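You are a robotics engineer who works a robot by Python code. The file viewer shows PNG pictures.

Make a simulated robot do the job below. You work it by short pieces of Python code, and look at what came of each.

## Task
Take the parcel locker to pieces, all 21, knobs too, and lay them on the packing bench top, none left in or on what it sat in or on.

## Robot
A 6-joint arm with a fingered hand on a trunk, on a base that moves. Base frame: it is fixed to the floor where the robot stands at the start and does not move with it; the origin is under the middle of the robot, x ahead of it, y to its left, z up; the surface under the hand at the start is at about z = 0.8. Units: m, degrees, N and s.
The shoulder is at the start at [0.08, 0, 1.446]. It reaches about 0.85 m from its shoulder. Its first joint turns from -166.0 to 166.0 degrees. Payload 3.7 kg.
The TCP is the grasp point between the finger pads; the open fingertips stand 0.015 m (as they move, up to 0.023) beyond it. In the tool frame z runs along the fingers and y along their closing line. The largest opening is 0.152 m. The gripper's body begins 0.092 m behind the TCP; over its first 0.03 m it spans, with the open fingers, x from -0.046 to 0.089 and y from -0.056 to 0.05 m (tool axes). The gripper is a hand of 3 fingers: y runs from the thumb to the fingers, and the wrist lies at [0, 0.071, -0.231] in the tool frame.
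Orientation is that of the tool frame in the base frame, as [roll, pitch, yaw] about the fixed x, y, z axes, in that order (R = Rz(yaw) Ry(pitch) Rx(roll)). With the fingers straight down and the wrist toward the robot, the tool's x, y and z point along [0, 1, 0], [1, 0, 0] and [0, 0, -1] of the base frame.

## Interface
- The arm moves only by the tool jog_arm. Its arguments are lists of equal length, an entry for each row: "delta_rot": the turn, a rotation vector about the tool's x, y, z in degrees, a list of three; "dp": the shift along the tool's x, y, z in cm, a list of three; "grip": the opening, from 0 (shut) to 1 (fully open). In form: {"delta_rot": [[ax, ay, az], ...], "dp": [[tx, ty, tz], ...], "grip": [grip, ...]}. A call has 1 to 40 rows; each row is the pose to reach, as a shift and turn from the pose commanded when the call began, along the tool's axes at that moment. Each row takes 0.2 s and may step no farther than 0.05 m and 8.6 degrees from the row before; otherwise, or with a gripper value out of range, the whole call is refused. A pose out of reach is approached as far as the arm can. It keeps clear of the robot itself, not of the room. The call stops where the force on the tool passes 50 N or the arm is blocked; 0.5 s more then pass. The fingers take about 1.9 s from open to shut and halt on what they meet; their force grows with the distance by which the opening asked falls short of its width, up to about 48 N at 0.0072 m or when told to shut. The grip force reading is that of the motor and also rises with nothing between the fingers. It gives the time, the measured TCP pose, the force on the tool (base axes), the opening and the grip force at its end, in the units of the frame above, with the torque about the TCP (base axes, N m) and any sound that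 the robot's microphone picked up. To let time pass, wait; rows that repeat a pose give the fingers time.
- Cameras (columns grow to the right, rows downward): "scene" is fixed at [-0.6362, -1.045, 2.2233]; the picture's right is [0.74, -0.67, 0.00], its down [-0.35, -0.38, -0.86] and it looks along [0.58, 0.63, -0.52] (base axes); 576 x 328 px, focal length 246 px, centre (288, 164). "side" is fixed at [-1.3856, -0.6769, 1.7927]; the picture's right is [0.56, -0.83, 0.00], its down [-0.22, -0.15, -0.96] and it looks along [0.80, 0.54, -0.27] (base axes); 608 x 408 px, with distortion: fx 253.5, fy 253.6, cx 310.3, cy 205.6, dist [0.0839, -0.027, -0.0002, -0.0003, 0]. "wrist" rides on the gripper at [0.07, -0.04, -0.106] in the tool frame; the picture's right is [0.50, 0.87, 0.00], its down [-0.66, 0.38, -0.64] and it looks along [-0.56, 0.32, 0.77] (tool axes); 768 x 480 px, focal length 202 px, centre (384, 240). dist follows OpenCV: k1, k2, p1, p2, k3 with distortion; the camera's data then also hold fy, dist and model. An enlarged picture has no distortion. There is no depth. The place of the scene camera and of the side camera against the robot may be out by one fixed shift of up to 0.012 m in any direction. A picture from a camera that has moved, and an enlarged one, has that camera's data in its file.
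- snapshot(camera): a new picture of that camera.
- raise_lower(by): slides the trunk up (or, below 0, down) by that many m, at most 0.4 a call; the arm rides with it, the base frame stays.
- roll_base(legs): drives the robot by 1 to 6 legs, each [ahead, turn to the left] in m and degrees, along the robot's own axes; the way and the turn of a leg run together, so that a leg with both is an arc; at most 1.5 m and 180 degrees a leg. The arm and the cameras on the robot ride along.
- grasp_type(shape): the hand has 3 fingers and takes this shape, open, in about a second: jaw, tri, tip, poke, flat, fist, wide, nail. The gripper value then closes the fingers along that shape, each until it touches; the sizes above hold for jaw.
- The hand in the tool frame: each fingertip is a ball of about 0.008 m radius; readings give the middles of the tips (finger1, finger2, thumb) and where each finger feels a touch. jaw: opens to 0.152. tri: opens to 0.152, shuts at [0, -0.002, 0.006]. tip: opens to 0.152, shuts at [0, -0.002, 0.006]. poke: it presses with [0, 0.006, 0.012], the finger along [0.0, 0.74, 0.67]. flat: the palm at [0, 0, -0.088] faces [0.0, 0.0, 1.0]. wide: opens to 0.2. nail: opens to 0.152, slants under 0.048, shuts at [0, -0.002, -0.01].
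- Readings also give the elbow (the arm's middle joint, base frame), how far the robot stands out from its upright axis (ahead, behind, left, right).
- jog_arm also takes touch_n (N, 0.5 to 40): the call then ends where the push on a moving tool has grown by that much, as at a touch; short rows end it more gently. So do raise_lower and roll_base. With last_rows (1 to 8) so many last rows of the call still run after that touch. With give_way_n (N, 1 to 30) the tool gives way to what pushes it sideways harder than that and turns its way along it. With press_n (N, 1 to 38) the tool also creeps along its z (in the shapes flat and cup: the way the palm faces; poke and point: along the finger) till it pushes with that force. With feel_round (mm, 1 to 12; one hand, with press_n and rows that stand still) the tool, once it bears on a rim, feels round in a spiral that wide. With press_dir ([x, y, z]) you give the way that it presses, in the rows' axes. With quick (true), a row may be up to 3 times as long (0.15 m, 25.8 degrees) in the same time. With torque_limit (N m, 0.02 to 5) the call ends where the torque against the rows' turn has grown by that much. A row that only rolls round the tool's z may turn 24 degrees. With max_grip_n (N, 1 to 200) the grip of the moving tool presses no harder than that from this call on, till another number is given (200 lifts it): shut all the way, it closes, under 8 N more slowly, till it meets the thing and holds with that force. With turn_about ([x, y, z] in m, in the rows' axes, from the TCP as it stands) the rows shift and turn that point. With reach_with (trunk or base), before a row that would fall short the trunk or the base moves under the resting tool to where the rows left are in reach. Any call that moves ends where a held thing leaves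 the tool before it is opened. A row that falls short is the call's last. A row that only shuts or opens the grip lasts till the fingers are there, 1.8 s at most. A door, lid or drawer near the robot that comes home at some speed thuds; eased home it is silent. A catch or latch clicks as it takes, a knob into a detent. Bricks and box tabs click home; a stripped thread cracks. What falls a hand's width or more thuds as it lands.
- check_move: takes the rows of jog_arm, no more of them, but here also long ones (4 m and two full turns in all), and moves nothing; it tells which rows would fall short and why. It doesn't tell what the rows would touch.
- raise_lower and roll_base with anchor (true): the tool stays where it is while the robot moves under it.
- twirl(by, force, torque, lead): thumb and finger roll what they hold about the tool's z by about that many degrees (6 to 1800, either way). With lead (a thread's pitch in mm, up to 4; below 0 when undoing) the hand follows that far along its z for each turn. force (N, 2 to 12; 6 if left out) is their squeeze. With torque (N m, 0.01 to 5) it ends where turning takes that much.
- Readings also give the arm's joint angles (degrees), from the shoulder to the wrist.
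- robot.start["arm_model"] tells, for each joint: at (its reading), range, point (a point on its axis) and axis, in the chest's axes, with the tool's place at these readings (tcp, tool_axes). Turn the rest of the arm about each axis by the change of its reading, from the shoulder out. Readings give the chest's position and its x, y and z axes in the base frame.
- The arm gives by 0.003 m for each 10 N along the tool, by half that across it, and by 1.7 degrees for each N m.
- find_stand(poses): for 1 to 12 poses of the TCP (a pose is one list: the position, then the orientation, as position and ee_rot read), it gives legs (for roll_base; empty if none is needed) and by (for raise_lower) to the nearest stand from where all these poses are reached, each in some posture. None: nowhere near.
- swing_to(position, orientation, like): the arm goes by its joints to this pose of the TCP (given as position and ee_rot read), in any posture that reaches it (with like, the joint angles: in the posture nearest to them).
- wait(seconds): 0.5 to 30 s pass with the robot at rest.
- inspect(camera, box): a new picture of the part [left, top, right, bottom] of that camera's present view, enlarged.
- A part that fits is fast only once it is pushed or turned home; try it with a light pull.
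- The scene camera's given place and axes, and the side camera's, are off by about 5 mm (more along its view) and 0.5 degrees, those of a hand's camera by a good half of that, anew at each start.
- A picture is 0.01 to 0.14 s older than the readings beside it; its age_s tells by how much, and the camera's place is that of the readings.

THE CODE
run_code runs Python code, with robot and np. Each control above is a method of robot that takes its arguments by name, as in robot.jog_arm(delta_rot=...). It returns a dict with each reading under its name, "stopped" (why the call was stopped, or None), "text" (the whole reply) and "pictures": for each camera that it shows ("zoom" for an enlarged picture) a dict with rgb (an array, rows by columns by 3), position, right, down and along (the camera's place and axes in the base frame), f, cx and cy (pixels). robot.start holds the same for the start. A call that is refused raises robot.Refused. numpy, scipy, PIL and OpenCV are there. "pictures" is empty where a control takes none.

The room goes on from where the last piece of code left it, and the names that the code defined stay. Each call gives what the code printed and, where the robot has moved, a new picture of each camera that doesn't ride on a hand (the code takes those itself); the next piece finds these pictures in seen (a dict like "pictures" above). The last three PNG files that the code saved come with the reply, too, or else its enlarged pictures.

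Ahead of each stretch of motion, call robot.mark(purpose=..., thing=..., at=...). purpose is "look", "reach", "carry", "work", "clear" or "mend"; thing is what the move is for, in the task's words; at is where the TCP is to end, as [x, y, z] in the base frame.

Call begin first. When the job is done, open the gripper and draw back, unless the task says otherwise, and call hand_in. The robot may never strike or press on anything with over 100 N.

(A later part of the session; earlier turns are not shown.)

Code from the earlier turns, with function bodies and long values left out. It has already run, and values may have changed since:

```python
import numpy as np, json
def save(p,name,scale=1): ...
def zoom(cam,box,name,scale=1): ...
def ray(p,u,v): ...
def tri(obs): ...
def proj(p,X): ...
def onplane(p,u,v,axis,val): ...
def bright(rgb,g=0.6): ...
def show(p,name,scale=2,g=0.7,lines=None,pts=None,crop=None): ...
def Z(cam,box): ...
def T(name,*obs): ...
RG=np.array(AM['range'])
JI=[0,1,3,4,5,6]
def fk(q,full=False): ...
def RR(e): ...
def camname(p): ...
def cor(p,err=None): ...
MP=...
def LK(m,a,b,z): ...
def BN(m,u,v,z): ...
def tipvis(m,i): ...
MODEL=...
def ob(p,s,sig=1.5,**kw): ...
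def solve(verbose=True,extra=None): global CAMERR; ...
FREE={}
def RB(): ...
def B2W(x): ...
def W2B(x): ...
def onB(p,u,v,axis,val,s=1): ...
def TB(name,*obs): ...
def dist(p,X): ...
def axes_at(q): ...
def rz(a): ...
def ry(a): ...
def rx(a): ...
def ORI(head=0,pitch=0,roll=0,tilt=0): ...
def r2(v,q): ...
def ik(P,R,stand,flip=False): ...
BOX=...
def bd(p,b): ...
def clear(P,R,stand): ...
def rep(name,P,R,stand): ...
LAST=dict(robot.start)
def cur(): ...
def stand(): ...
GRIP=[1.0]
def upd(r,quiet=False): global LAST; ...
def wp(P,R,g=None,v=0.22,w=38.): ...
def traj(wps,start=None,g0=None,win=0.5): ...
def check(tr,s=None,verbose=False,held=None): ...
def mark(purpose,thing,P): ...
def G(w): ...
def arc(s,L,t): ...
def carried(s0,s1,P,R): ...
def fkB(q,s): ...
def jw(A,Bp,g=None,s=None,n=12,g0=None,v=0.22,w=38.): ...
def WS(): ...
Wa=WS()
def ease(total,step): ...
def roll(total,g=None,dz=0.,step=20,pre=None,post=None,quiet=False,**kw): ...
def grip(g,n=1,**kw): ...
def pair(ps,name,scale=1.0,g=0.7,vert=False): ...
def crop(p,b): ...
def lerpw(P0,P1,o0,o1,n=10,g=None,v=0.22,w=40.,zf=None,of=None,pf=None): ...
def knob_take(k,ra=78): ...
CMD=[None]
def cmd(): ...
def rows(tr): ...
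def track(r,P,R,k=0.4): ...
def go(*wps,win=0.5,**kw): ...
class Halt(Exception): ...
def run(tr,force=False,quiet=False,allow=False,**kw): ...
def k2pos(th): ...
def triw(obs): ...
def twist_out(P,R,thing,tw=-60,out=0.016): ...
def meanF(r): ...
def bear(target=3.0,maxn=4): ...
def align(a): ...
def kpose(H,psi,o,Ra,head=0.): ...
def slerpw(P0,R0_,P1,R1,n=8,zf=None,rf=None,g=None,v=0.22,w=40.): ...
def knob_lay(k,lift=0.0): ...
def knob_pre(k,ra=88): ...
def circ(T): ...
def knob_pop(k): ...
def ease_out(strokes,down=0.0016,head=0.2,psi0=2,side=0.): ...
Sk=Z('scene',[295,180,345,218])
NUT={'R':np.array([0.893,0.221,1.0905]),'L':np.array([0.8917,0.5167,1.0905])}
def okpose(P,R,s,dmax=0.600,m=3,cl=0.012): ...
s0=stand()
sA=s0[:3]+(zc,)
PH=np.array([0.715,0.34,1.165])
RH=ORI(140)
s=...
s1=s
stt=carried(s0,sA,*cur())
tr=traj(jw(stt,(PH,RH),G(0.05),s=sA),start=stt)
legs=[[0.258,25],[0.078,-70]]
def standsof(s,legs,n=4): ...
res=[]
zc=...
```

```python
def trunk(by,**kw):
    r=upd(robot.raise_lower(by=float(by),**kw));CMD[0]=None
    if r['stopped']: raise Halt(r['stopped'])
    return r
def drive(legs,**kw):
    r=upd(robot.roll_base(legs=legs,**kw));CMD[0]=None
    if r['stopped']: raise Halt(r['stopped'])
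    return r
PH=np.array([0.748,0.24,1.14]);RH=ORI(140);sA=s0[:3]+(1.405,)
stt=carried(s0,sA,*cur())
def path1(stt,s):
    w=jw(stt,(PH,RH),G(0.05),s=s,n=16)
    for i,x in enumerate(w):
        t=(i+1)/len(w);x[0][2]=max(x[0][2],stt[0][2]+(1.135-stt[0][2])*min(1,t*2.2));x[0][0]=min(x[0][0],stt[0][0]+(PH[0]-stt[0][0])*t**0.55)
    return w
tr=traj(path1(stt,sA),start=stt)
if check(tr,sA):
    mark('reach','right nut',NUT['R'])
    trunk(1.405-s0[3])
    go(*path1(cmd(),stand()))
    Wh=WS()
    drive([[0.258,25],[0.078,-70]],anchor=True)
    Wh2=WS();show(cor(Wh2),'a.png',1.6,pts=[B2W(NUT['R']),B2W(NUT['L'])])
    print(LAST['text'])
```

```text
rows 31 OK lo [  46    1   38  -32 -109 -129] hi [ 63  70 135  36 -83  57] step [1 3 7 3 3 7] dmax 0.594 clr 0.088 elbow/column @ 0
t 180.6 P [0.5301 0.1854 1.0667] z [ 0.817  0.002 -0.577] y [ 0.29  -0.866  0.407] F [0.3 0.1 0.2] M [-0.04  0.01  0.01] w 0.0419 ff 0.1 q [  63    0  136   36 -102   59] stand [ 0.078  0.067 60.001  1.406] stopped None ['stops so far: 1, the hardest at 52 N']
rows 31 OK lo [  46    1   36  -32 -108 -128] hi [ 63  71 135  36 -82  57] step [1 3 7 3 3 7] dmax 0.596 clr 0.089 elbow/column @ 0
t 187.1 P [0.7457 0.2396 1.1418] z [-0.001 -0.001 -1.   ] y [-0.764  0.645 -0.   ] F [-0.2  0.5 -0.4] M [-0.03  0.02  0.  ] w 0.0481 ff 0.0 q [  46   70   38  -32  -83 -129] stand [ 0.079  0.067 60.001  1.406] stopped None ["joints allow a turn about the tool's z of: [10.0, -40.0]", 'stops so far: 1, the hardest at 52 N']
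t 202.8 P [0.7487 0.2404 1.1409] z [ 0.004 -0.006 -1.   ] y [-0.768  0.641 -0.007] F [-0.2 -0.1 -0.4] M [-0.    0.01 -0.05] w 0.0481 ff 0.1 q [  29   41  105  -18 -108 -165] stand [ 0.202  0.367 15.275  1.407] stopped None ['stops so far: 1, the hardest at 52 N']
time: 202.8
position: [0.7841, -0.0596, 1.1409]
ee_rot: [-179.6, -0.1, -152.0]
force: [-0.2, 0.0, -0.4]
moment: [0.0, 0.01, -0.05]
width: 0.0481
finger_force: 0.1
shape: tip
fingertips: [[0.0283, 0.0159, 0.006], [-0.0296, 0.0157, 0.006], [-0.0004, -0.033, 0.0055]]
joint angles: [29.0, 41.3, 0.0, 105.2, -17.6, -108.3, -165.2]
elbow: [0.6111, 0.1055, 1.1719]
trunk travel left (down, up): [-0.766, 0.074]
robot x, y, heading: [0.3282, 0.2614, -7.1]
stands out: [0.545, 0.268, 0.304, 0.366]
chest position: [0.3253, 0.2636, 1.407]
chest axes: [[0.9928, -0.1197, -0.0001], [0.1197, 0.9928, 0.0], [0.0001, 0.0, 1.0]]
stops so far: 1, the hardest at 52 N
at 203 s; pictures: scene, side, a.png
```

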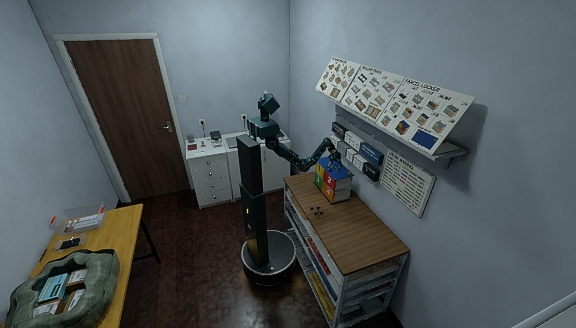

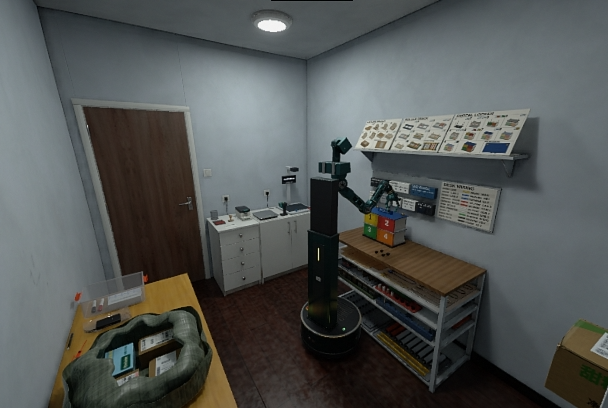

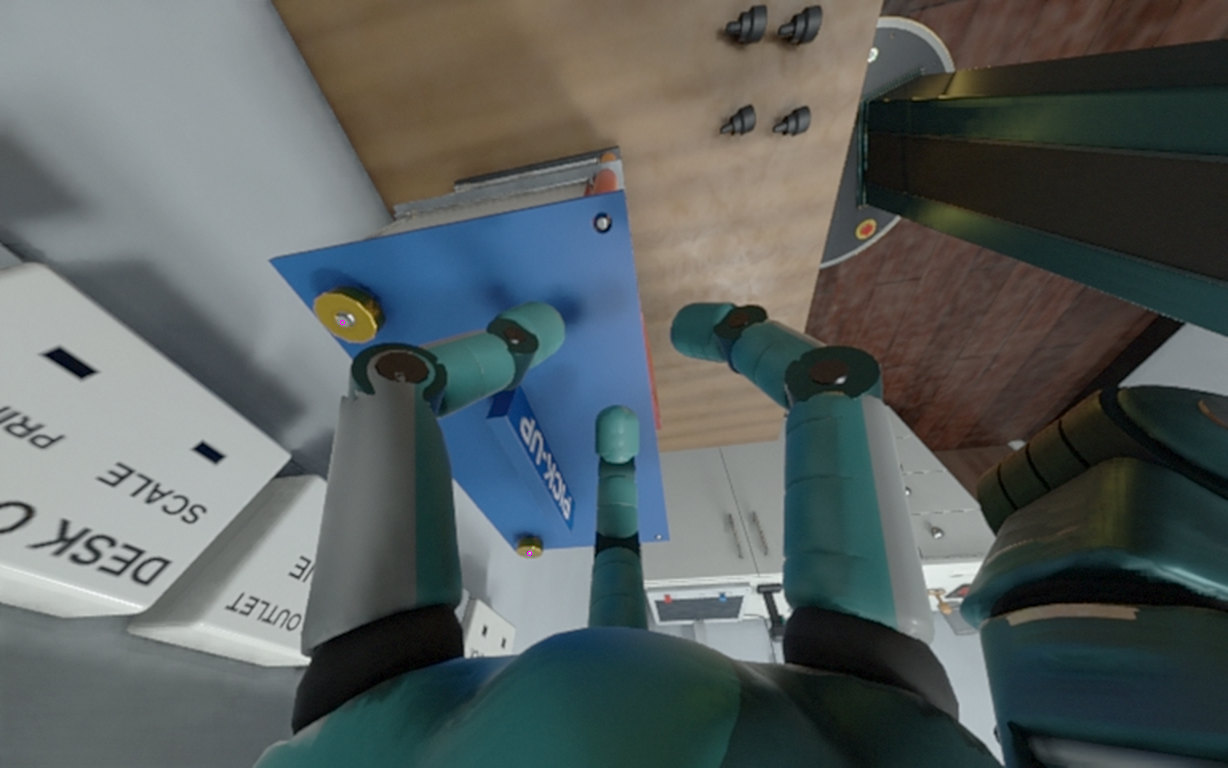

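```python
Wh3=Z('wrist',[160,100,410,250]);show(Wh3,'a.png',1.6)
Wh4=Z('wrist',[280,230,440,360]);show(Wh4,'b.png',1.6)
```

```text
at 203 s; pictures: a.png, b.png
```

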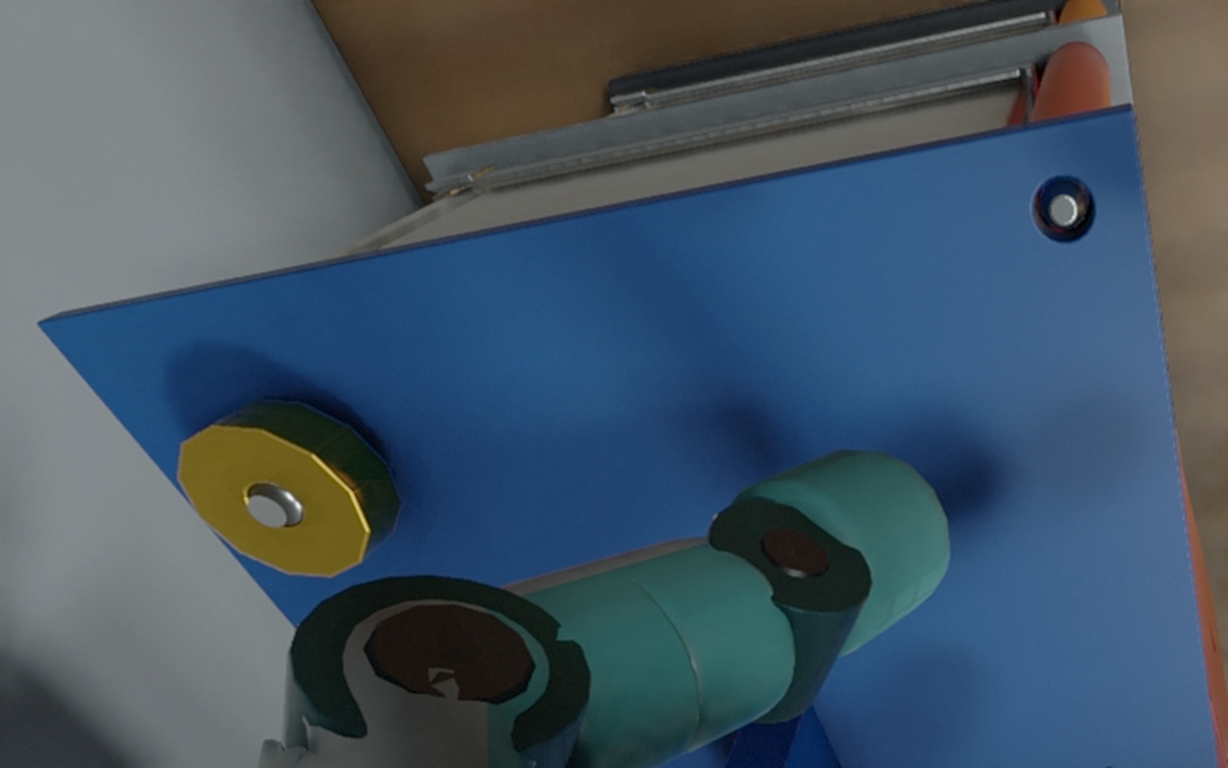

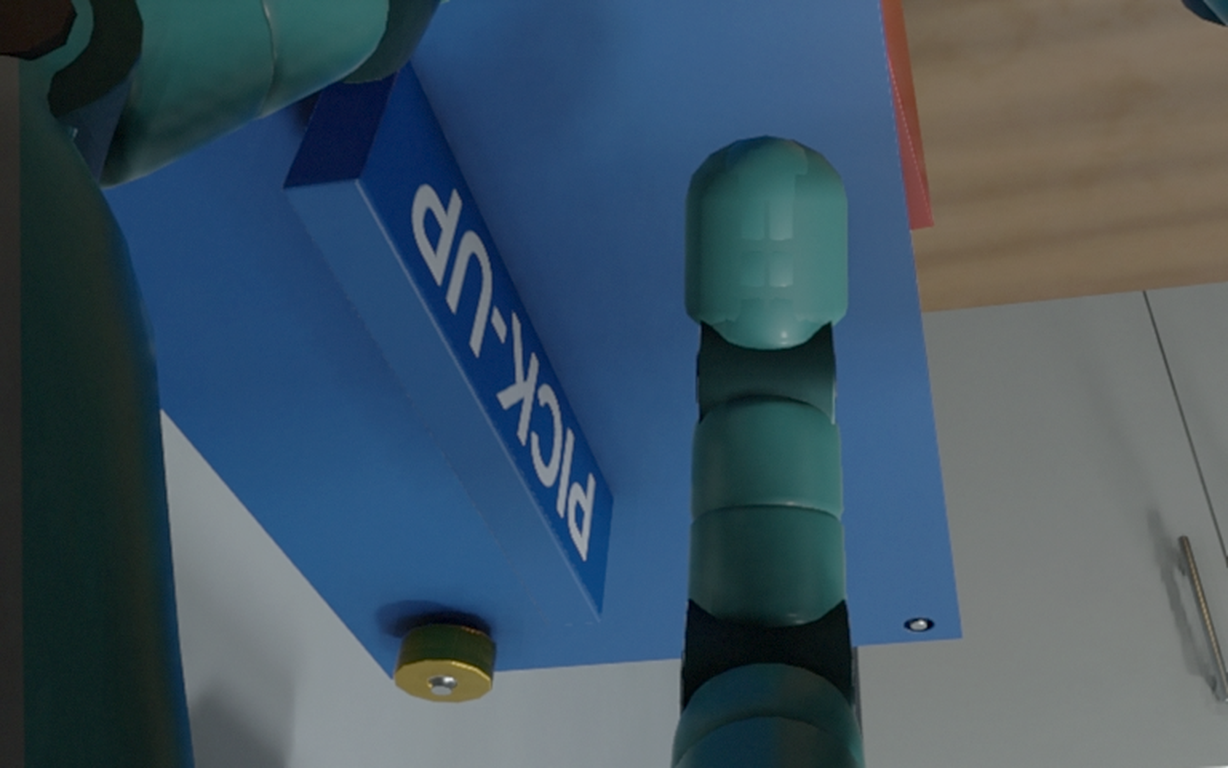

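```python
ob(Wh3,1.6,nutR=(273,503),pinR=(1064,208),roofBR=(37,323),roofFR=(1132,110),sig=4)
ob(Wh4,1.6,nutL=(444,684),pinL=(919,624),roofFL=(962,638),sgRt=(360,179),sgRb=(409,62),sgLt=(601,618),sgLb=(614,495),sig=4)
ob(Wh2,1.6,f_scale=(208,453),f_prn=(69,363),sig=2)
solve()
for k in ['roofFR','roofBR','roofFL','nutR','nutL','pinR','pinL','k1','k4','sgRt','sgLt','bFR','bBR','bFL','bBL','baseFRb','baseFLb','baseBRb']:
    print(k,np.round(W2B(MODEL[k](MP)),4))
print('nutR',onB(Wh3,273,503,2,MP['zn'],1.6),'nutL',onB(Wh4,444,684,2,MP['zn'],1.6),'sign back',onB(Wh4,284,187,2,MP['zg'],1.6),W2B(FREE['f_prn']))
print([np.round(onB(Wh3,u,v,2,MP['zn'],1.6),4) for u,v in [(178,460),(370,535),(262,426),(290,574)]])
for zc in (1.407,1.36,1.32):
  s=stand()[:3]+(zc,)
  for n in 'RL':
    hs=[h for h in range(80,205,1) if okpose(NUT[n]+[0,0,0.003],ORI(h),s,dmax=0.602)];g=np.split(np.array(hs),np.where(np.diff(hs)>1)[0]+1);print(zc,n,[(x[0],x[-1]) for x in g])
```

```text
rms 0.6769406122684999
{'scene': [0.0093, 0.0025, 0.0032, -0.2613, 0.1773, 0.1065], 'side': [0.0019, 0.0019, 0.0095, -0.1683, -0.1893, 0.0339], 'wrist': [-0.0015, -0.0039, 0.0025, -0.2196, 0.1031, -0.2007]}
{'yaw': -22.0076, 'ox': 0.9071, 'oy': 0.0285, 'zb': 0.8036, 'ra0': -0.0945, 'ra1': 0.0945, 'rb': 0.1798, 'zr': 1.0733, 'na': 0.0623, 'nb': 0.1481, 'zn': 1.09, 'pa': -0.082, 'pb': 0.1678, 'ba0': -0.0928, 'ba1': 0.0958, 'bb': 0.1791, 'zbt': 0.8206, 'ka': -0.1028, 'kb': 0.0298, 'zk0': 0.881, 'zk1': 1.0074, 'sa0': -0.0937, 'sa1': 0.0948, 'sb': 0.1794, 'zs': 0.946, 'ga': -0.0059, 'gb': 0.0787, 'zg': 1.1065, 'byaw': -22.2349, 'bu0': 0.4834, 'bu1': 1.0242, 'bv0': -0.4223, 'bv1': 0.7323, 'te': 0.0024}
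  out scene baseFRb [-1.   2.4]
  out scene sgRb [-1.9  1.4]
  out side sgRb [-1.9  1.7]
  out wrist bBR [-1.9  1.7]
  out scene bFL [-0.7 -2.4]
  out wrist k3 [ 0.8 -2.5]
  out wrist k4 [ 0.6 -2.2]
  out wrist bBR [-2.2  0. ]
  out wrist sgRb [-1.1 -2.5]
roofFR [0.7353 0.1883 1.0733]
roofBR [0.9244 0.1888 1.0733]
roofFL [0.7344 0.548  1.0733]
nutR [0.8921 0.2204 1.09  ]
nutL [0.8913 0.5167 1.09  ]
pinR [0.7478 0.2003 1.0733]
pinL [0.747  0.536  1.0733]
k1 [0.7266 0.398  1.0074]
k4 [0.7267 0.3383 0.881 ]
sgRt [0.8237 0.2897 1.1065]
sgLt [0.8233 0.447  1.1065]
bFR [ 0.4828 -0.4231  0.8036]
bBR [ 1.0235 -0.4239  0.8036]
bFL [0.4845 0.7316 0.8036]
bBL [1.0253 0.7308 0.8036]
baseFRb [0.7371 0.1891 0.8036]
baseFLb [0.7362 0.5473 0.8036]
baseBRb [0.9257 0.1895 0.8036]
nutR [0.89146761 0.21976496 1.08998612] nutL [0.89140326 0.51617798 1.08998612] sign back [0.83650274 0.28918393 1.10649695] [0.9718042  0.20143257 1.13678576]
[array([0.9017, 0.2098, 1.09  ]), array([0.8788, 0.2283, 1.09  ]), array([0.8834, 0.2067, 1.09  ]), array([0.8986, 0.2333, 1.09  ])]
1.407 R [(np.int64(112), np.int64(154)), (np.int64(175), np.int64(186))]
1.407 L [(np.int64(130), np.int64(181))]
1.36 R [(np.int64(108), np.int64(153)), (np.int64(176), np.int64(186))]
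1.36 L [(np.int64(126), np.int64(180))]
1.32 R [(np.int64(107), np.int64(153)), (np.int64(177), np.int64(186))]
1.32 L [(np.int64(125), np.int64(179))]
at 203 s; pictures: none, as the robot has not moved
```

```python
NUT={'R':np.array([0.8918,0.2201,1.0908]),'L':np.array([0.8913,0.5165,1.0908])}
mark('reach','right nut',NUT['R'])
go(*slerpw(*cmd(),NUT['R']+[0,0,0.045],ORI(110),g=G(0.048)))
Wi=Z('wrist',[300,110,470,290]);show(cor(Wi),'a.png',1.5,g=0.6,pts=[B2W(NUT['R'][:2].tolist()+[1.09])])
print(cur()[0]-NUT['R'])
```

```text
rows 7 OK lo [  25   42   33  -34 -107 -164] hi [  29   72  103  -19  -83 -122] step [ 1  7 17  4  5 10] dmax 0.599 clr 0.031 h0/boxes @ 6
t 204.7 P [0.8926 0.2212 1.137 ] z [-0.004  0.002 -1.   ] y [-0.343  0.939  0.003] F [0.1 0.4 0.1] M [-0.01  0.02 -0.02] w 0.0469 ff 0.1 q [  25   72   32  -34  -84 -122] stand [ 0.202  0.367 15.316  1.407] stopped None ["joints allow a turn about the tool's z of: [0.0, -40.0]", 'stops so far: 1, the hardest at 52 N']
[0.00078979 0.0010569  0.0462    ]
at 205 s; pictures: scene, side, a.png
```

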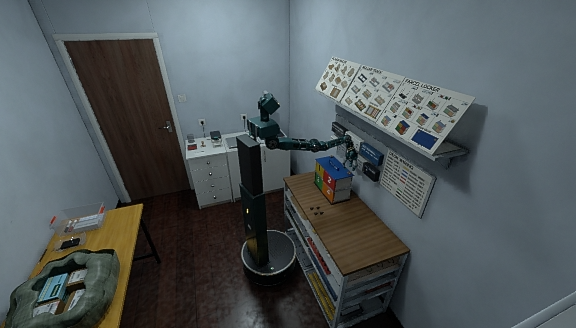

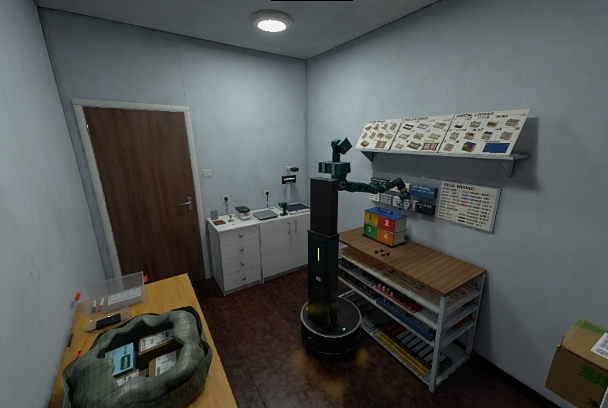

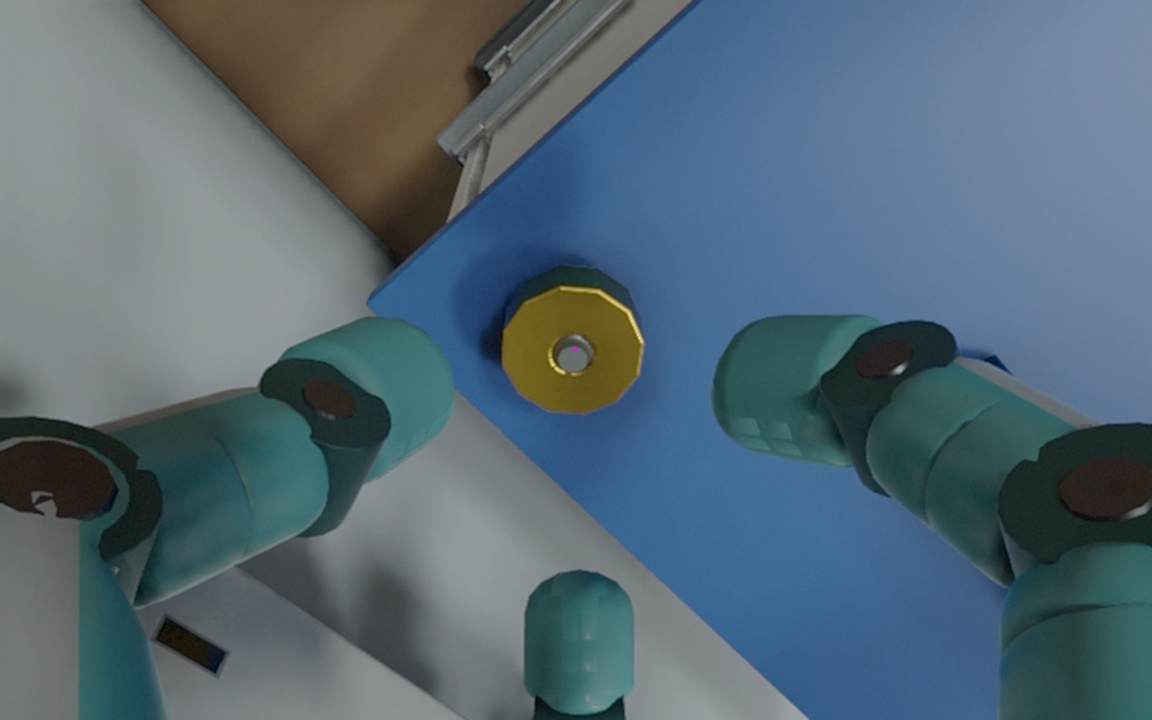

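```python
X=onB(Wi,573,351,2,1.09,1.5);print(X,proj(cor(Wi),B2W([.8918,.2201,1.09]))*1.5)
if np.linalg.norm(X[:2]-NUT['R'][:2])<0.004:
    NUT['R'][:2]=(NUT['R'][:2]+X[:2])/2
    trunk(NUT['R'][2]-cur()[0][2])
    print(cur()[0]-NUT['R'])
    Wn0=Z('wrist',[340,190,430,280])
    mark('work','right nut',NUT['R'])
    grip(0.,2,max_grip_n=40);print(circ(LAST['touch']))
    r=roll(-42,step=7,torque_limit=0.9)
    Wn1=Z('wrist',[340,190,430,280]);pair([Wn0,Wn1],'a.png',1.0,g=0.6)
```

```text
[0.89247183 0.22005446 1.09      ] [575.64266958 349.29442893]
t 205.8 P [0.8936 0.2213 1.0898] z [-0.002  0.001 -1.   ] y [-0.343  0.939  0.002] F [-0.8 -0.7  0.2] M [-0.01 -0.02  0.01] w 0.0469 ff 0.0 q [  25   72   32  -34  -83 -122] stand [ 0.202  0.366 15.316  1.363] stopped None ['stops so far: 1, the hardest at 52 N']
[ 0.00145548  0.00127146 -0.001     ]
t 207.8 P [0.8927 0.2212 1.0882] z [-0.001 -0.002 -1.   ] y [-0.348  0.938 -0.002] F [1.1 0.9 0.1] M [-0.06 -0.09  0.05] w 0.0228 ff 40.1 q [  25   71   34  -34  -84 -123] stand [ 0.203  0.368 15.321  1.363] stopped None ['mean force: [0.6, -0.22, 0.15]', 'touch: [[0.0121, 0.0057, 0.0054], [-0.0127, 0.0058, 0.0063], [-0.0003, -0.0155, 0.0059]]', "joints allow a turn about the tool's z of: [0.0, -40.0]", 'stops so far: 1, the hardest at 52 N']
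[-0.00032825 -0.00125706]
rows 8 OK lo [  25   62   36  -33  -83 -167] hi [  29   70   55   -9  -78 -125] step [1 2 5 4 1 7] dmax 0.596 clr 0.024 h0/boxes @ 7
t 209.9 P [0.891  0.2201 1.088 ] z [-0.    -0.004 -1.   ] y [-0.883  0.47  -0.002] F [-0.4  2.2 -1.4] M [-0.01 -0.05 -0.01] w 0.0228 ff 40.1 q [  29   62   56  -10  -78 -167] stand [ 0.203  0.368 15.321  1.363] stopped None ['touch: [[0.0119, 0.0062, 0.0049], [-0.0138, 0.0053, 0.0058], [0.0004, -0.0152, 0.006]]', "joints allow a turn about the tool's z of: [50.0, 0.0]", 'stops so far: 1, the hardest at 52 N']
at 210 s; pictures: scene, side, a.png
```

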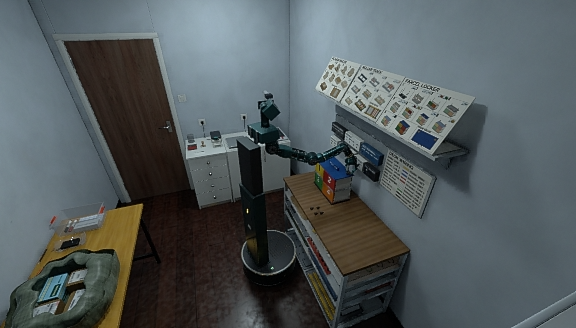

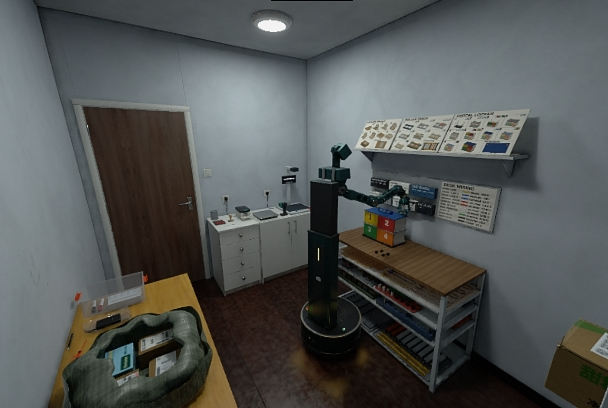

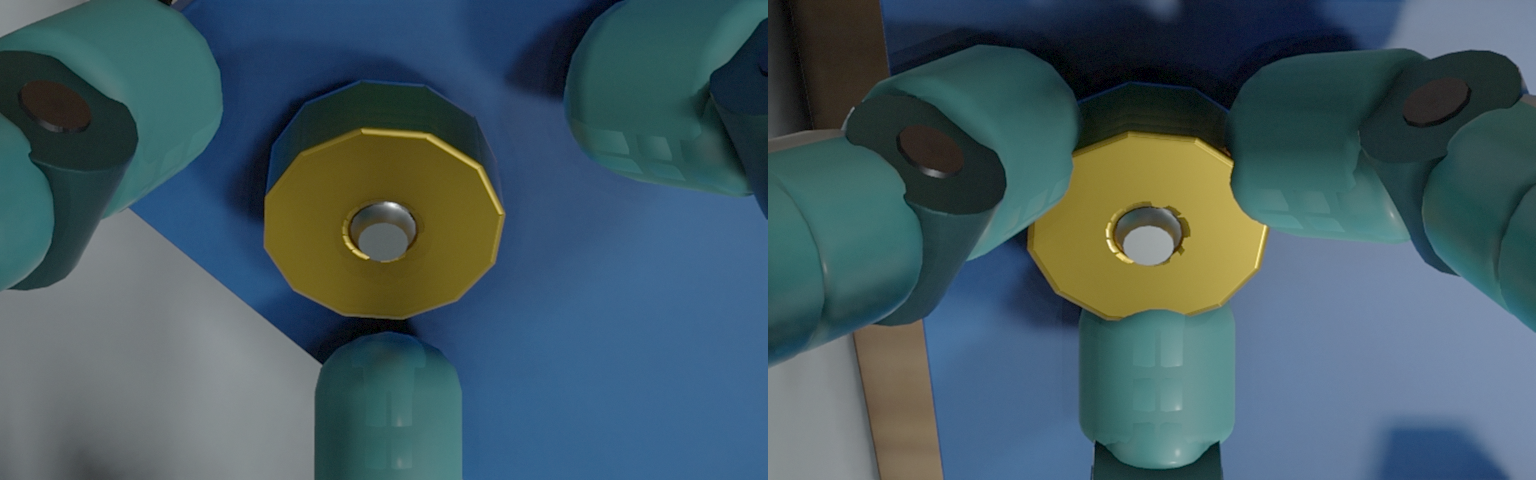

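```python
def heading():
    R=cur()[1];return np.degrees(np.arctan2(R[1,1],R[0,1]))%360
def strokes(n,h0,h1,P,go_w=0.036,mg=18):
    "n undoing strokes between tool headings h0 and h1, about the nut's axis; starts and ends gripping at h1"
    CMD[0]=None;Pc,Rc=cur();hc=heading();d=100*Rc.T@(np.array(P)-Pc)
    if np.abs(d).max()<0.08: d=d*0
    a0,a1=hc-h0,hc-h1;dr=[];gs=[];dp=[];last=0.
    for i in range(n):
        seq=[(last,G(go_w))]+[(last+(a0-last)*t,G(go_w)) for t in (0.28,0.74,1)]+[(a0,0.)]+[(a0+(a1-a0)*t,0.) for t in (0.26,0.72,1)]
        for j,(a,g) in enumerate(seq):
            dr.append([0,0,round(a,2)]);gs.append(g);dp.append([0,0,0] if (i==0 and j==0) else d.round(3).tolist())
        last=a1
    for h in (h0,h1):
        q,dd,_,_=ik(np.array(P),ORI(h),stand())
        if dd>0.604 or abs(q[6])>171: raise Halt('range %s %s'%(q,dd))
    r=upd(robot.jog_arm(delta_rot=dr,dp=dp,grip=gs,max_grip_n=mg));GRIP[0]=0.
    if r['stopped']: raise Halt(r['stopped'])
    return r
Pn=np.array([0.8921,0.2205,1.0895])
strokes(5,108.5,153.5,Pn);Wn2=Z('wrist',[340,190,430,280])
strokes(5,108.5,153.5,Pn+[0,0,0.0008]);Wn3=Z('wrist',[340,190,430,280])
pair([Wn2,Wn3],'a.png',1.0,g=0.6)
```

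```text
t 226.8 P [0.8931 0.2184 1.0927] z [-0.004 -0.004 -1.   ] y [-0.897  0.442  0.002] F [-1.6 -3.2  0.4] M [-0.04 -0.03 -0.03] w 0.0244 ff 14.6 q [  29   62   55   -8  -78 -169] stand [ 0.202  0.366 15.304  1.362] stopped None ['touch: [[0.0122, 0.0076, 0.0052], [-0.0141, 0.0065, 0.0052], [-0.0006, -0.0135, 0.0063]]', "joints allow a turn about the tool's z of: [50.0, 0.0]", 'stops so far: 1, the hardest at 52 N']
Traceback (most recent call last):
  File "code65", line 22, in <module>
    strokes(5,108.5,153.5,Pn+[0,0,0.0008]);Wn3=Z('wrist',[340,190,430,280])
    ~~~~~~~^^^^^^^^^^^^^^^^^^^^^^^^^^^^^^^
  File "code65", line 17, in strokes
    r=upd(robot.jog_arm(delta_rot=dr,dp=dp,grip=gs,max_grip_n=mg));GRIP[0]=0.
          ~~~~~~~~~~~~~^^^^^^^^^^^^^^^^^^^^^^^^^^^^^^^^^^^^^^^^^^
Refused: row 2 steps farther than a row can; nothing moved
at 227 s; pictures: scene, side, 206_zoom.png
```

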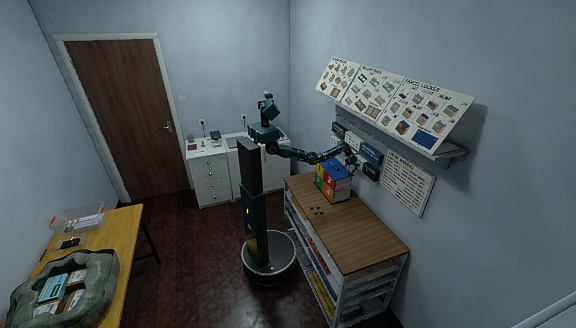

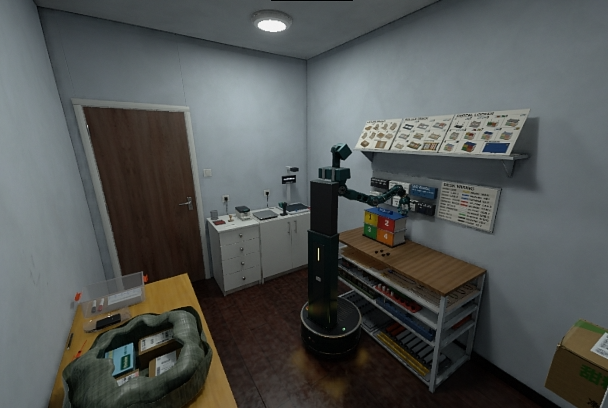

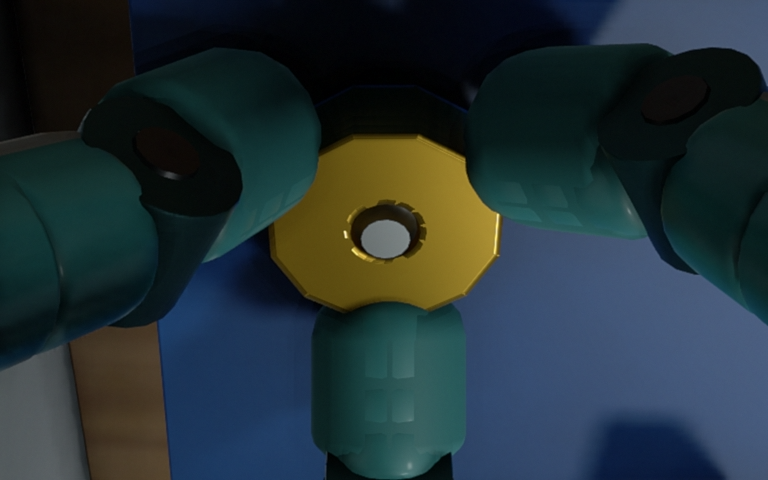

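```python
def strokes(n,h0,h1,d=(0,0,0),go_w=0.036,mg=18,pull=0.0):
    "n undoing strokes between tool headings h0 and h1; starts and ends gripping at h1; d: shift of the commanded TCP made while open"
    CMD[0]=None;Pc,Rc=cur();hc=heading();d=(100*Rc.T@np.array(d,float)).round(3)
    a0,a1=hc-h0,hc-h1;dr=[];gs=[];dp=[];last=0.
    for i in range(n):
        seq=[(last,G(go_w))]+[(last+(a0-last)*t,G(go_w)) for t in (0.28,0.74,1)]+[(a0,0.)]+[(a0+(a1-a0)*t,0.) for t in (0.26,0.72,1)]
        for j,(a,g) in enumerate(seq):
            dr.append([0,0,round(a,2)]);gs.append(g);dp.append(d.tolist())
        last=a1
    for h in (h0,h1):
        q,dd,_,_=ik(Pc,ORI(h),stand())
        if dd>0.604 or abs(q[6])>171: raise Halt('range %s %s'%(q,dd))
    r=upd(robot.jog_arm(delta_rot=dr,dp=dp,grip=gs,max_grip_n=mg));GRIP[0]=0.
    if r['stopped']: raise Halt(r['stopped'])
    return r
strokes(5,109,153.5,d=(-0.0008,0.0012,0.0));Wn3=Z('wrist',[340,190,430,280])
r=upd(robot.jog_arm(delta_rot=[[0,0,0]]*4,dp=[[0,0,-0.1],[0,0,-0.2],[0,0,-0.3],[0,0,-0.4]],grip=[0]*4,touch_n=5))
Wn4=Z('wrist',[340,190,430,280])
pair([Wn3,Wn4],'a.png',1.0,g=0.6)
```

```text
t 243.7 P [0.8927 0.2189 1.0936] z [ 0.002  0.003 -1.   ] y [-0.895  0.445  0.   ] F [ 0.3 -3.3  0.2] M [ 0.01 -0.04 -0.02] w 0.0253 ff 18.3 q [  29   62   56   -8  -78 -169] stand [ 0.203  0.366 15.299  1.362] stopped None ['touch: [[0.0107, 0.0081, 0.0047], [-0.0125, 0.0066, 0.0059], [-0.0009, -0.0149, 0.0057]]', "joints allow a turn about the tool's z of: [50.0, 0.0]", 'stops so far: 1, the hardest at 52 N']
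t 245.0 P [0.8928 0.219  1.0938] z [-0.002  0.005 -1.   ] y [-0.895  0.445  0.003] F [ 0.3 -3.3 -1.9] M [-0.05 -0.   -0.06] w 0.0253 ff 18.1 q [  29   62   56   -8  -79 -169] stand [ 0.203  0.366 15.316  1.362] stopped None ['touch: [[0.0111, 0.0084, 0.005], [-0.0122, 0.0075, 0.0049], [-0.0022, -0.0156, 0.0058]]', "joints allow a turn about the tool's z of: [50.0, 0.0]", 'stops so far: 1, the hardest at 52 N']
at 245 s; pictures: scene, side, a.png
```

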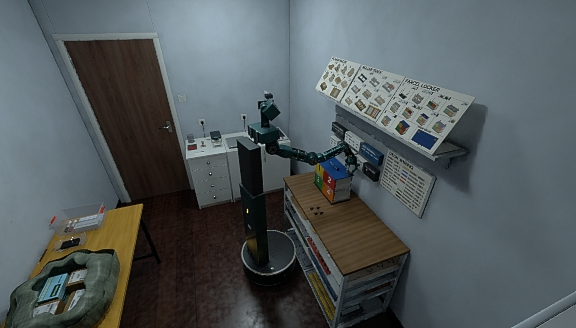

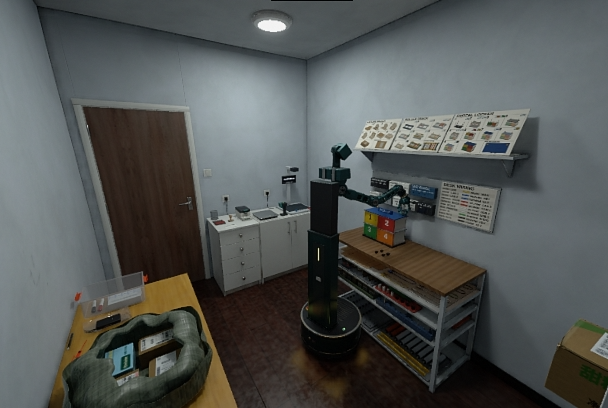

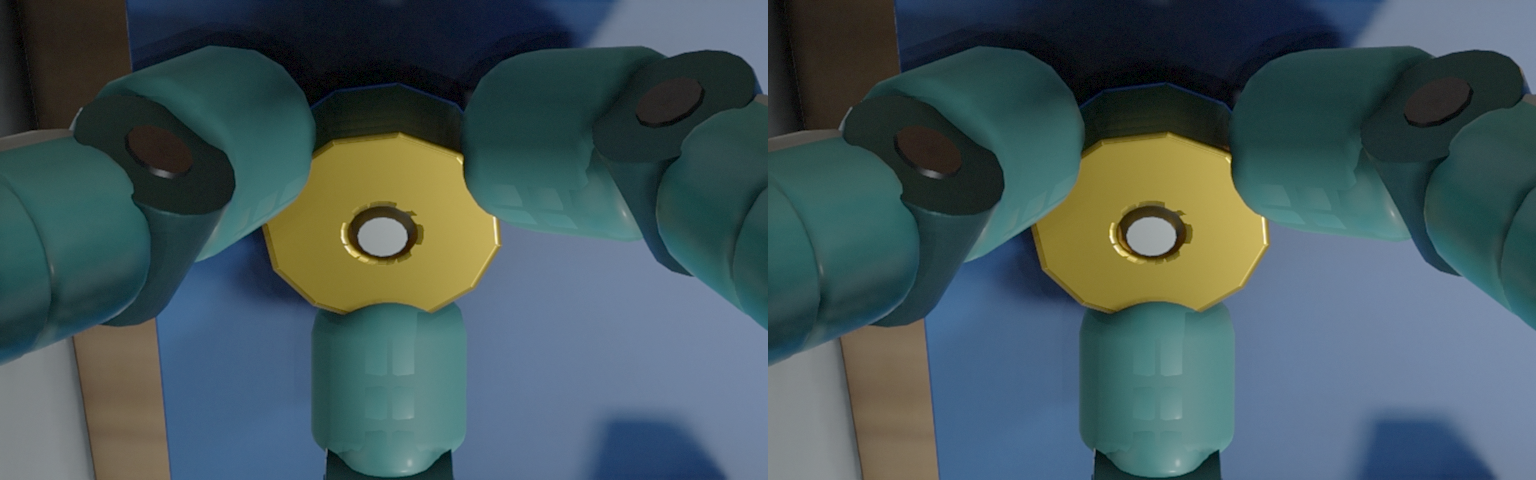

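```python
import time
def spin_rows(C,R,ncyc,z0,dz,r=0.030,D=0.0198,psis=(-36,-12,12,36),g=None,enter=True,leave=True):
    "the hand stirs clockwise, so that each pad in turn rolls the nut to the left"
    g=G(2*(r-0.008)) if g is None else g
    ang=sorted([np.arctan2(*(R@[np.cos(np.radians(a)),np.sin(np.radians(a)),0])[1::-1]) for a in (30,150,270)],reverse=True)
    rel=[]
    for c in range(ncyc):
        for a in ang:
            A=np.array([np.cos(a),np.sin(a)]);Tt=np.array([np.sin(a),-np.cos(a)])
            for ps in np.radians(psis): rel.append(A*(r-D*np.cos(ps))+Tt*D*np.sin(ps))
    if enter: rel=[rel[0]*0.5]+rel
    if leave: rel=rel+[rel[-1]*0.45,rel[-1]*0]
    return [(np.r_[C-x,z0+dz*(i+1)/len(rel)],R,g) for i,x in enumerate(rel)]
CN=np.array([0.8922,0.2197]);Rs=ORI(140)
grip(G(0.044));CMD[0]=None
go(wp(np.r_[CN,1.091],Rs),win=0.3);print(LAST['fingertips'])
Wq0=Z('wrist',[340,190,430,280])
tr=spin_rows(CN,Rs,3,1.091,0.002)
run(tr)
Wq1=Z('wrist',[340,190,430,280]);pair([Wq0,Wq1],'a.png',1.0,g=0.6)
```

```text
t 247.6 P [0.8918 0.2197 1.0921] z [ 0.002  0.003 -1.   ] y [-0.895  0.447  0.   ] F [-0.4 -1.2 -0.2] M [-0.02  0.    0.01] w 0.044 ff 0.0 q [  29   62   56   -8  -78 -168] stand [ 0.202  0.367 15.316  1.362] stopped None ['mean force: [-0.47, -1.11, 0.17]', "joints allow a turn about the tool's z of: [50.0, 0.0]", 'stops so far: 1, the hardest at 52 N']
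rows 4 OK lo [  28   62   52  -18  -79 -167] hi [  29   63   55   -9  -78 -155] step [1 1 1 4 0 5] dmax 0.573 clr 0.025 h0/boxes @ 0
t 248.7 P [0.8916 0.2211 1.0937] z [ 0.001  0.001 -1.   ] y [-0.763  0.646 -0.   ] F [0.6 0.  0.3] M [ 0.02  0.02 -0.03] w 0.0441 ff 0.0 q [  28   63   53  -18  -80 -155] stand [ 0.202  0.367 15.316  1.362] stopped None ["joints allow a turn about the tool's z of: [30.0, -10.0]", 'stops so far: 1, the hardest at 52 N']
[[0.0259, 0.0153, 0.0058], [-0.0262, 0.0152, 0.0067], [0.0002, -0.03, 0.0061]]
rows 39 OK lo [  26   59   40  -19  -84 -157] hi [  29   69   61  -17  -73 -153] step [1 3 7 1 4 2] dmax 0.591 clr 0.008 h0/boxes @ 12
t 257.0 P [0.8948 0.2217 1.0948] z [-0.001 -0.001 -1.   ] y [-0.767  0.642 -0.   ] F [-1.   0.  -0.7] M [ 0.01 -0.04  0.02] w 0.0432 ff 0.0 q [  28   64   52  -18  -80 -155] stand [ 0.202  0.367 15.316  1.362] stopped None ["joints allow a turn about the tool's z of: [30.0, -10.0]", 'stops so far: 1, the hardest at 52 N']
at 257 s; pictures: scene, side, a.png
```

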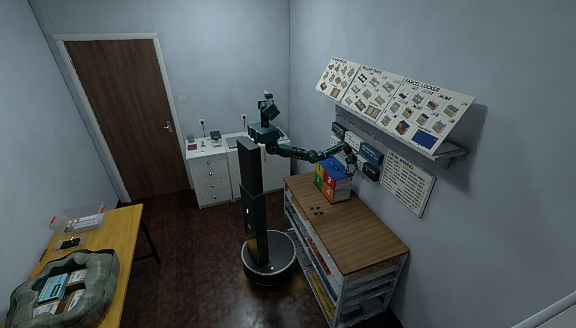

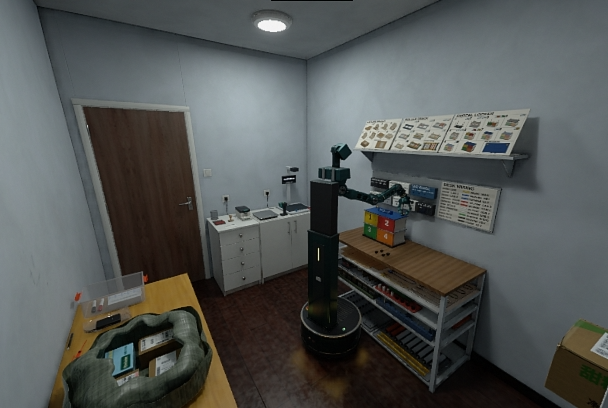

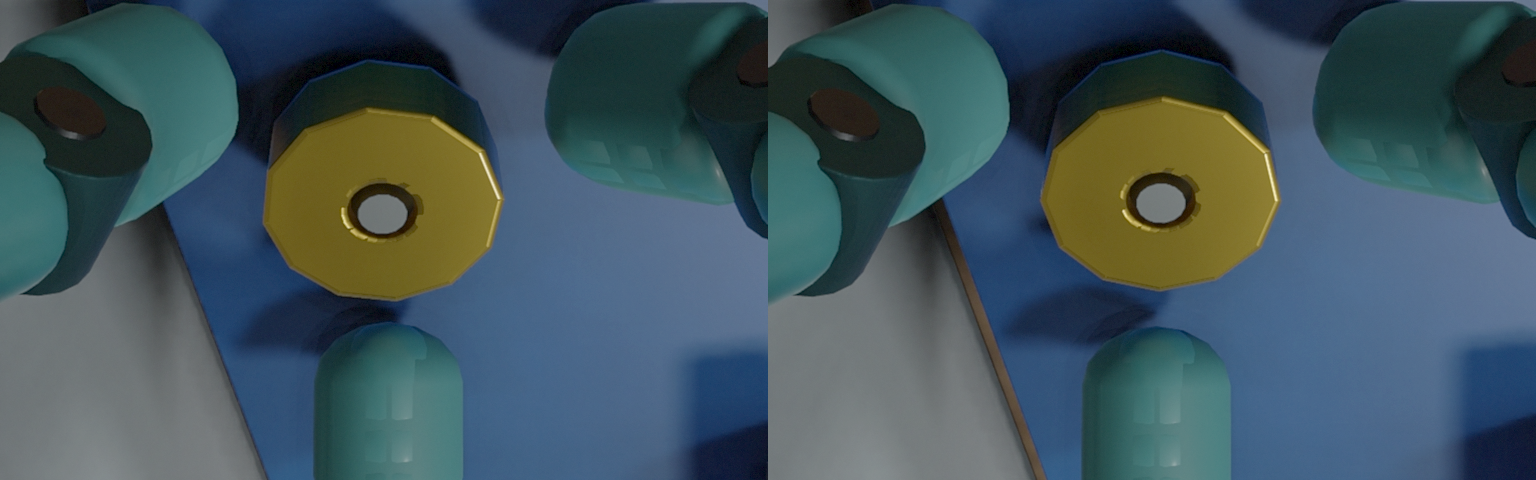

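```python
P,R=cmd();print(P)
go(wp(P+[-0.001,-0.0012,-0.002],R),win=0.2)
grip(0.,2,max_grip_n=18);print(circ(LAST['touch']))
Wq2=Z('wrist',[340,190,430,280])
r=upd(robot.jog_arm(delta_rot=[[0,0,0]]*5,dp=[[0,0,-0.2*i] for i in range(1,6)],grip=[0]*5,touch_n=7));CMD[0]=None
Wq3=Z('wrist',[340,190,430,280]);pair([Wq2,Wq3],'a.png',1.0,g=0.6)
```

```text
[0.89377989 0.22092773 1.09408   ]
rows 1 OK lo [  28   64   52  -18  -79 -155] hi [  28   64   52  -18  -79 -155] step [0 0 0 0 0 0] dmax 0.574 clr 0.025 h0/boxes @ 0
t 257.4 P [0.892  0.2205 1.0917] z [-0.002 -0.    -1.   ] y [-0.767  0.642  0.002] F [-0.8 -0.2 -0.1] M [ 0.02 -0.02  0.01] w 0.0432 ff 0.0 q [  28   64   52  -18  -80 -155] stand [ 0.202  0.367 15.316  1.362] stopped None ["joints allow a turn about the tool's z of: [30.0, -10.0]", 'stops so far: 1, the hardest at 52 N']
t 259.0 P [0.893  0.2197 1.093 ] z [-0.001 -0.001 -1.   ] y [-0.765  0.643 -0.   ] F [ 0.9 -1.8  0.5] M [-0.02 -0.04 -0.01] w 0.0231 ff 17.6 q [  28   64   52  -18  -80 -155] stand [ 0.202  0.366 15.304  1.363] stopped None ['mean force: [0.54, -0.82, 0.2]', 'touch: [[0.0104, 0.0066, 0.006], [-0.0127, 0.0081, 0.0056], [-0.0013, -0.0147, 0.0055]]', "joints allow a turn about the tool's z of: [30.0, -10.0]", 'stops so far: 1, the hardest at 52 N']
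[-0.00166846 -0.00063423]
t 260.5 P [0.893  0.2195 1.0933] z [-0.002 -0.    -1.   ] y [-0.765  0.643  0.002] F [-0.7 -1.  -3.9] M [-0.01 -0.02 -0.02] w 0.023 ff 17.9 q [  28   64   52  -18  -80 -155] stand [ 0.203  0.366 15.321  1.363] stopped stopped in row 5: the force on the tool changed by as much as was asked; the commanded pose now lies on the row's line, as far along as the tool got ['touch: [[0.0108, 0.007, 0.0056], [-0.0136, 0.0082, 0.0064], [-0.0015, -0.0145, 0.0057]]', "joints allow a turn about the tool's z of: [30.0, -10.0]", 'stops so far: 1, the hardest at 52 N', "stopped in row 5: the force on the tool changed by as much as was asked; the commanded pose now lies on the row's line, as far along as the tool got"]
at 260 s; pictures: scene, side, a.png
```

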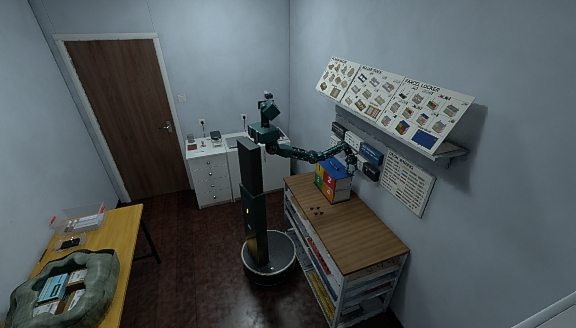

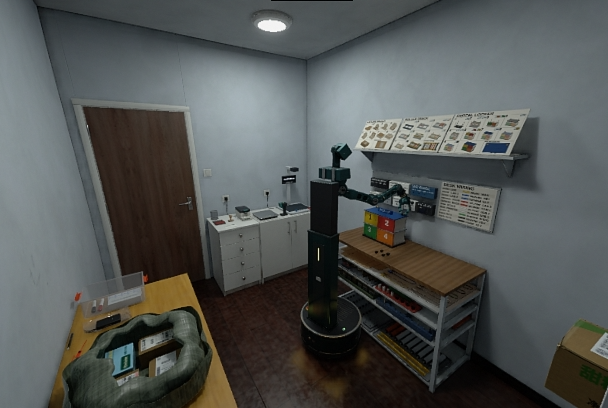

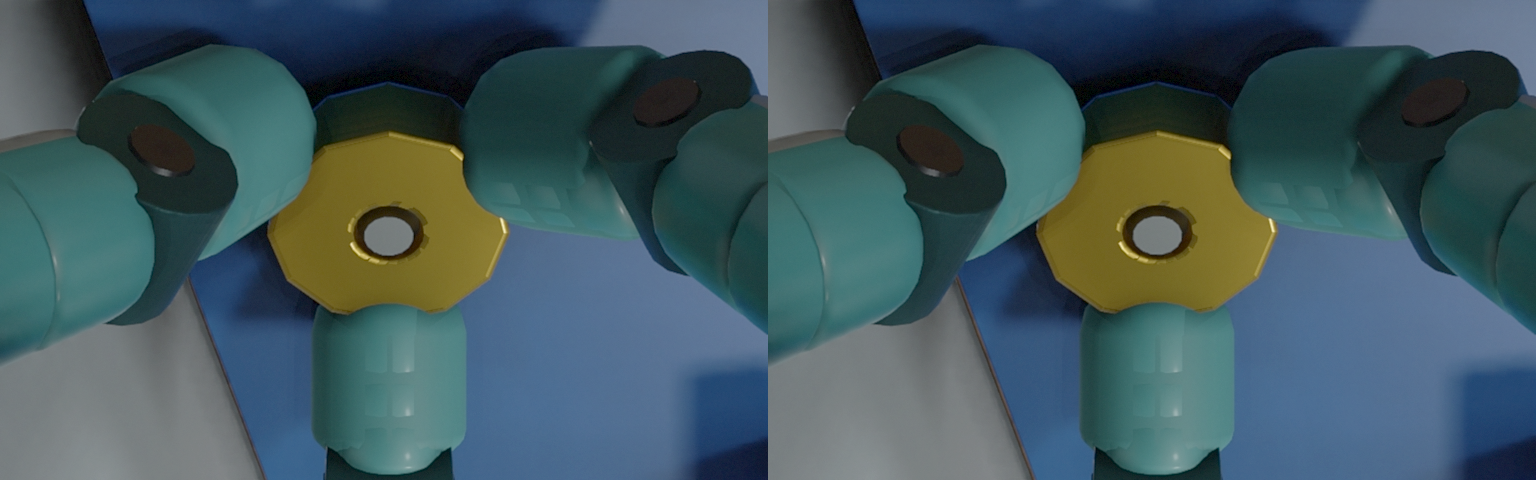

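```python
grip(G(0.040));CMD[0]=None;print(cur()[0])
CN=np.array([0.8924,0.2199])
tr=spin_rows(CN,Rs,2,1.0915,0.001,r=0.028,D=0.0168,psis=(-40,-24,-8,8,24,40))
run(tr)
Wq1=Z('wrist',[355,205,415,265]);pair([Wq1],'a.png',1.3,g=0.6)
```

```text
t 261.6 P [0.8918 0.2193 1.0951] z [-0.001 -0.001 -1.   ] y [-0.767  0.642 -0.   ] F [ 0.4 -0.  -0.6] M [-0.03 -0.02  0.01] w 0.04 ff 0.1 q [  28   64   52  -18  -80 -155] stand [ 0.202  0.367 15.316  1.362] stopped None ['mean force: [0.22, -0.23, -1.62]', "joints allow a turn about the tool's z of: [30.0, -10.0]", 'stops so far: 1, the hardest at 52 N']
[0.89182095 0.21933237 1.0951    ]
rows 39 OK lo [  26   59   39  -19  -85 -157] hi [  29   69   62  -17  -73 -152] step [1 4 9 1 5 2] dmax 0.592 clr 0.007 h0/boxes @ 18
t 269.9 P [0.8932 0.2204 1.0927] z [-0.001 -0.001 -1.   ] y [-0.767  0.642 -0.   ] F [0.1 0.4 0.6] M [ 0.06 -0.01  0.  ] w 0.0399 ff 0.1 q [  28   64   52  -18  -80 -155] stand [ 0.202  0.367 15.321  1.362] stopped None ["joints allow a turn about the tool's z of: [30.0, -10.0]", 'stops so far: 1, the hardest at 52 N']
at 270 s; pictures: scene, side, a.png
```

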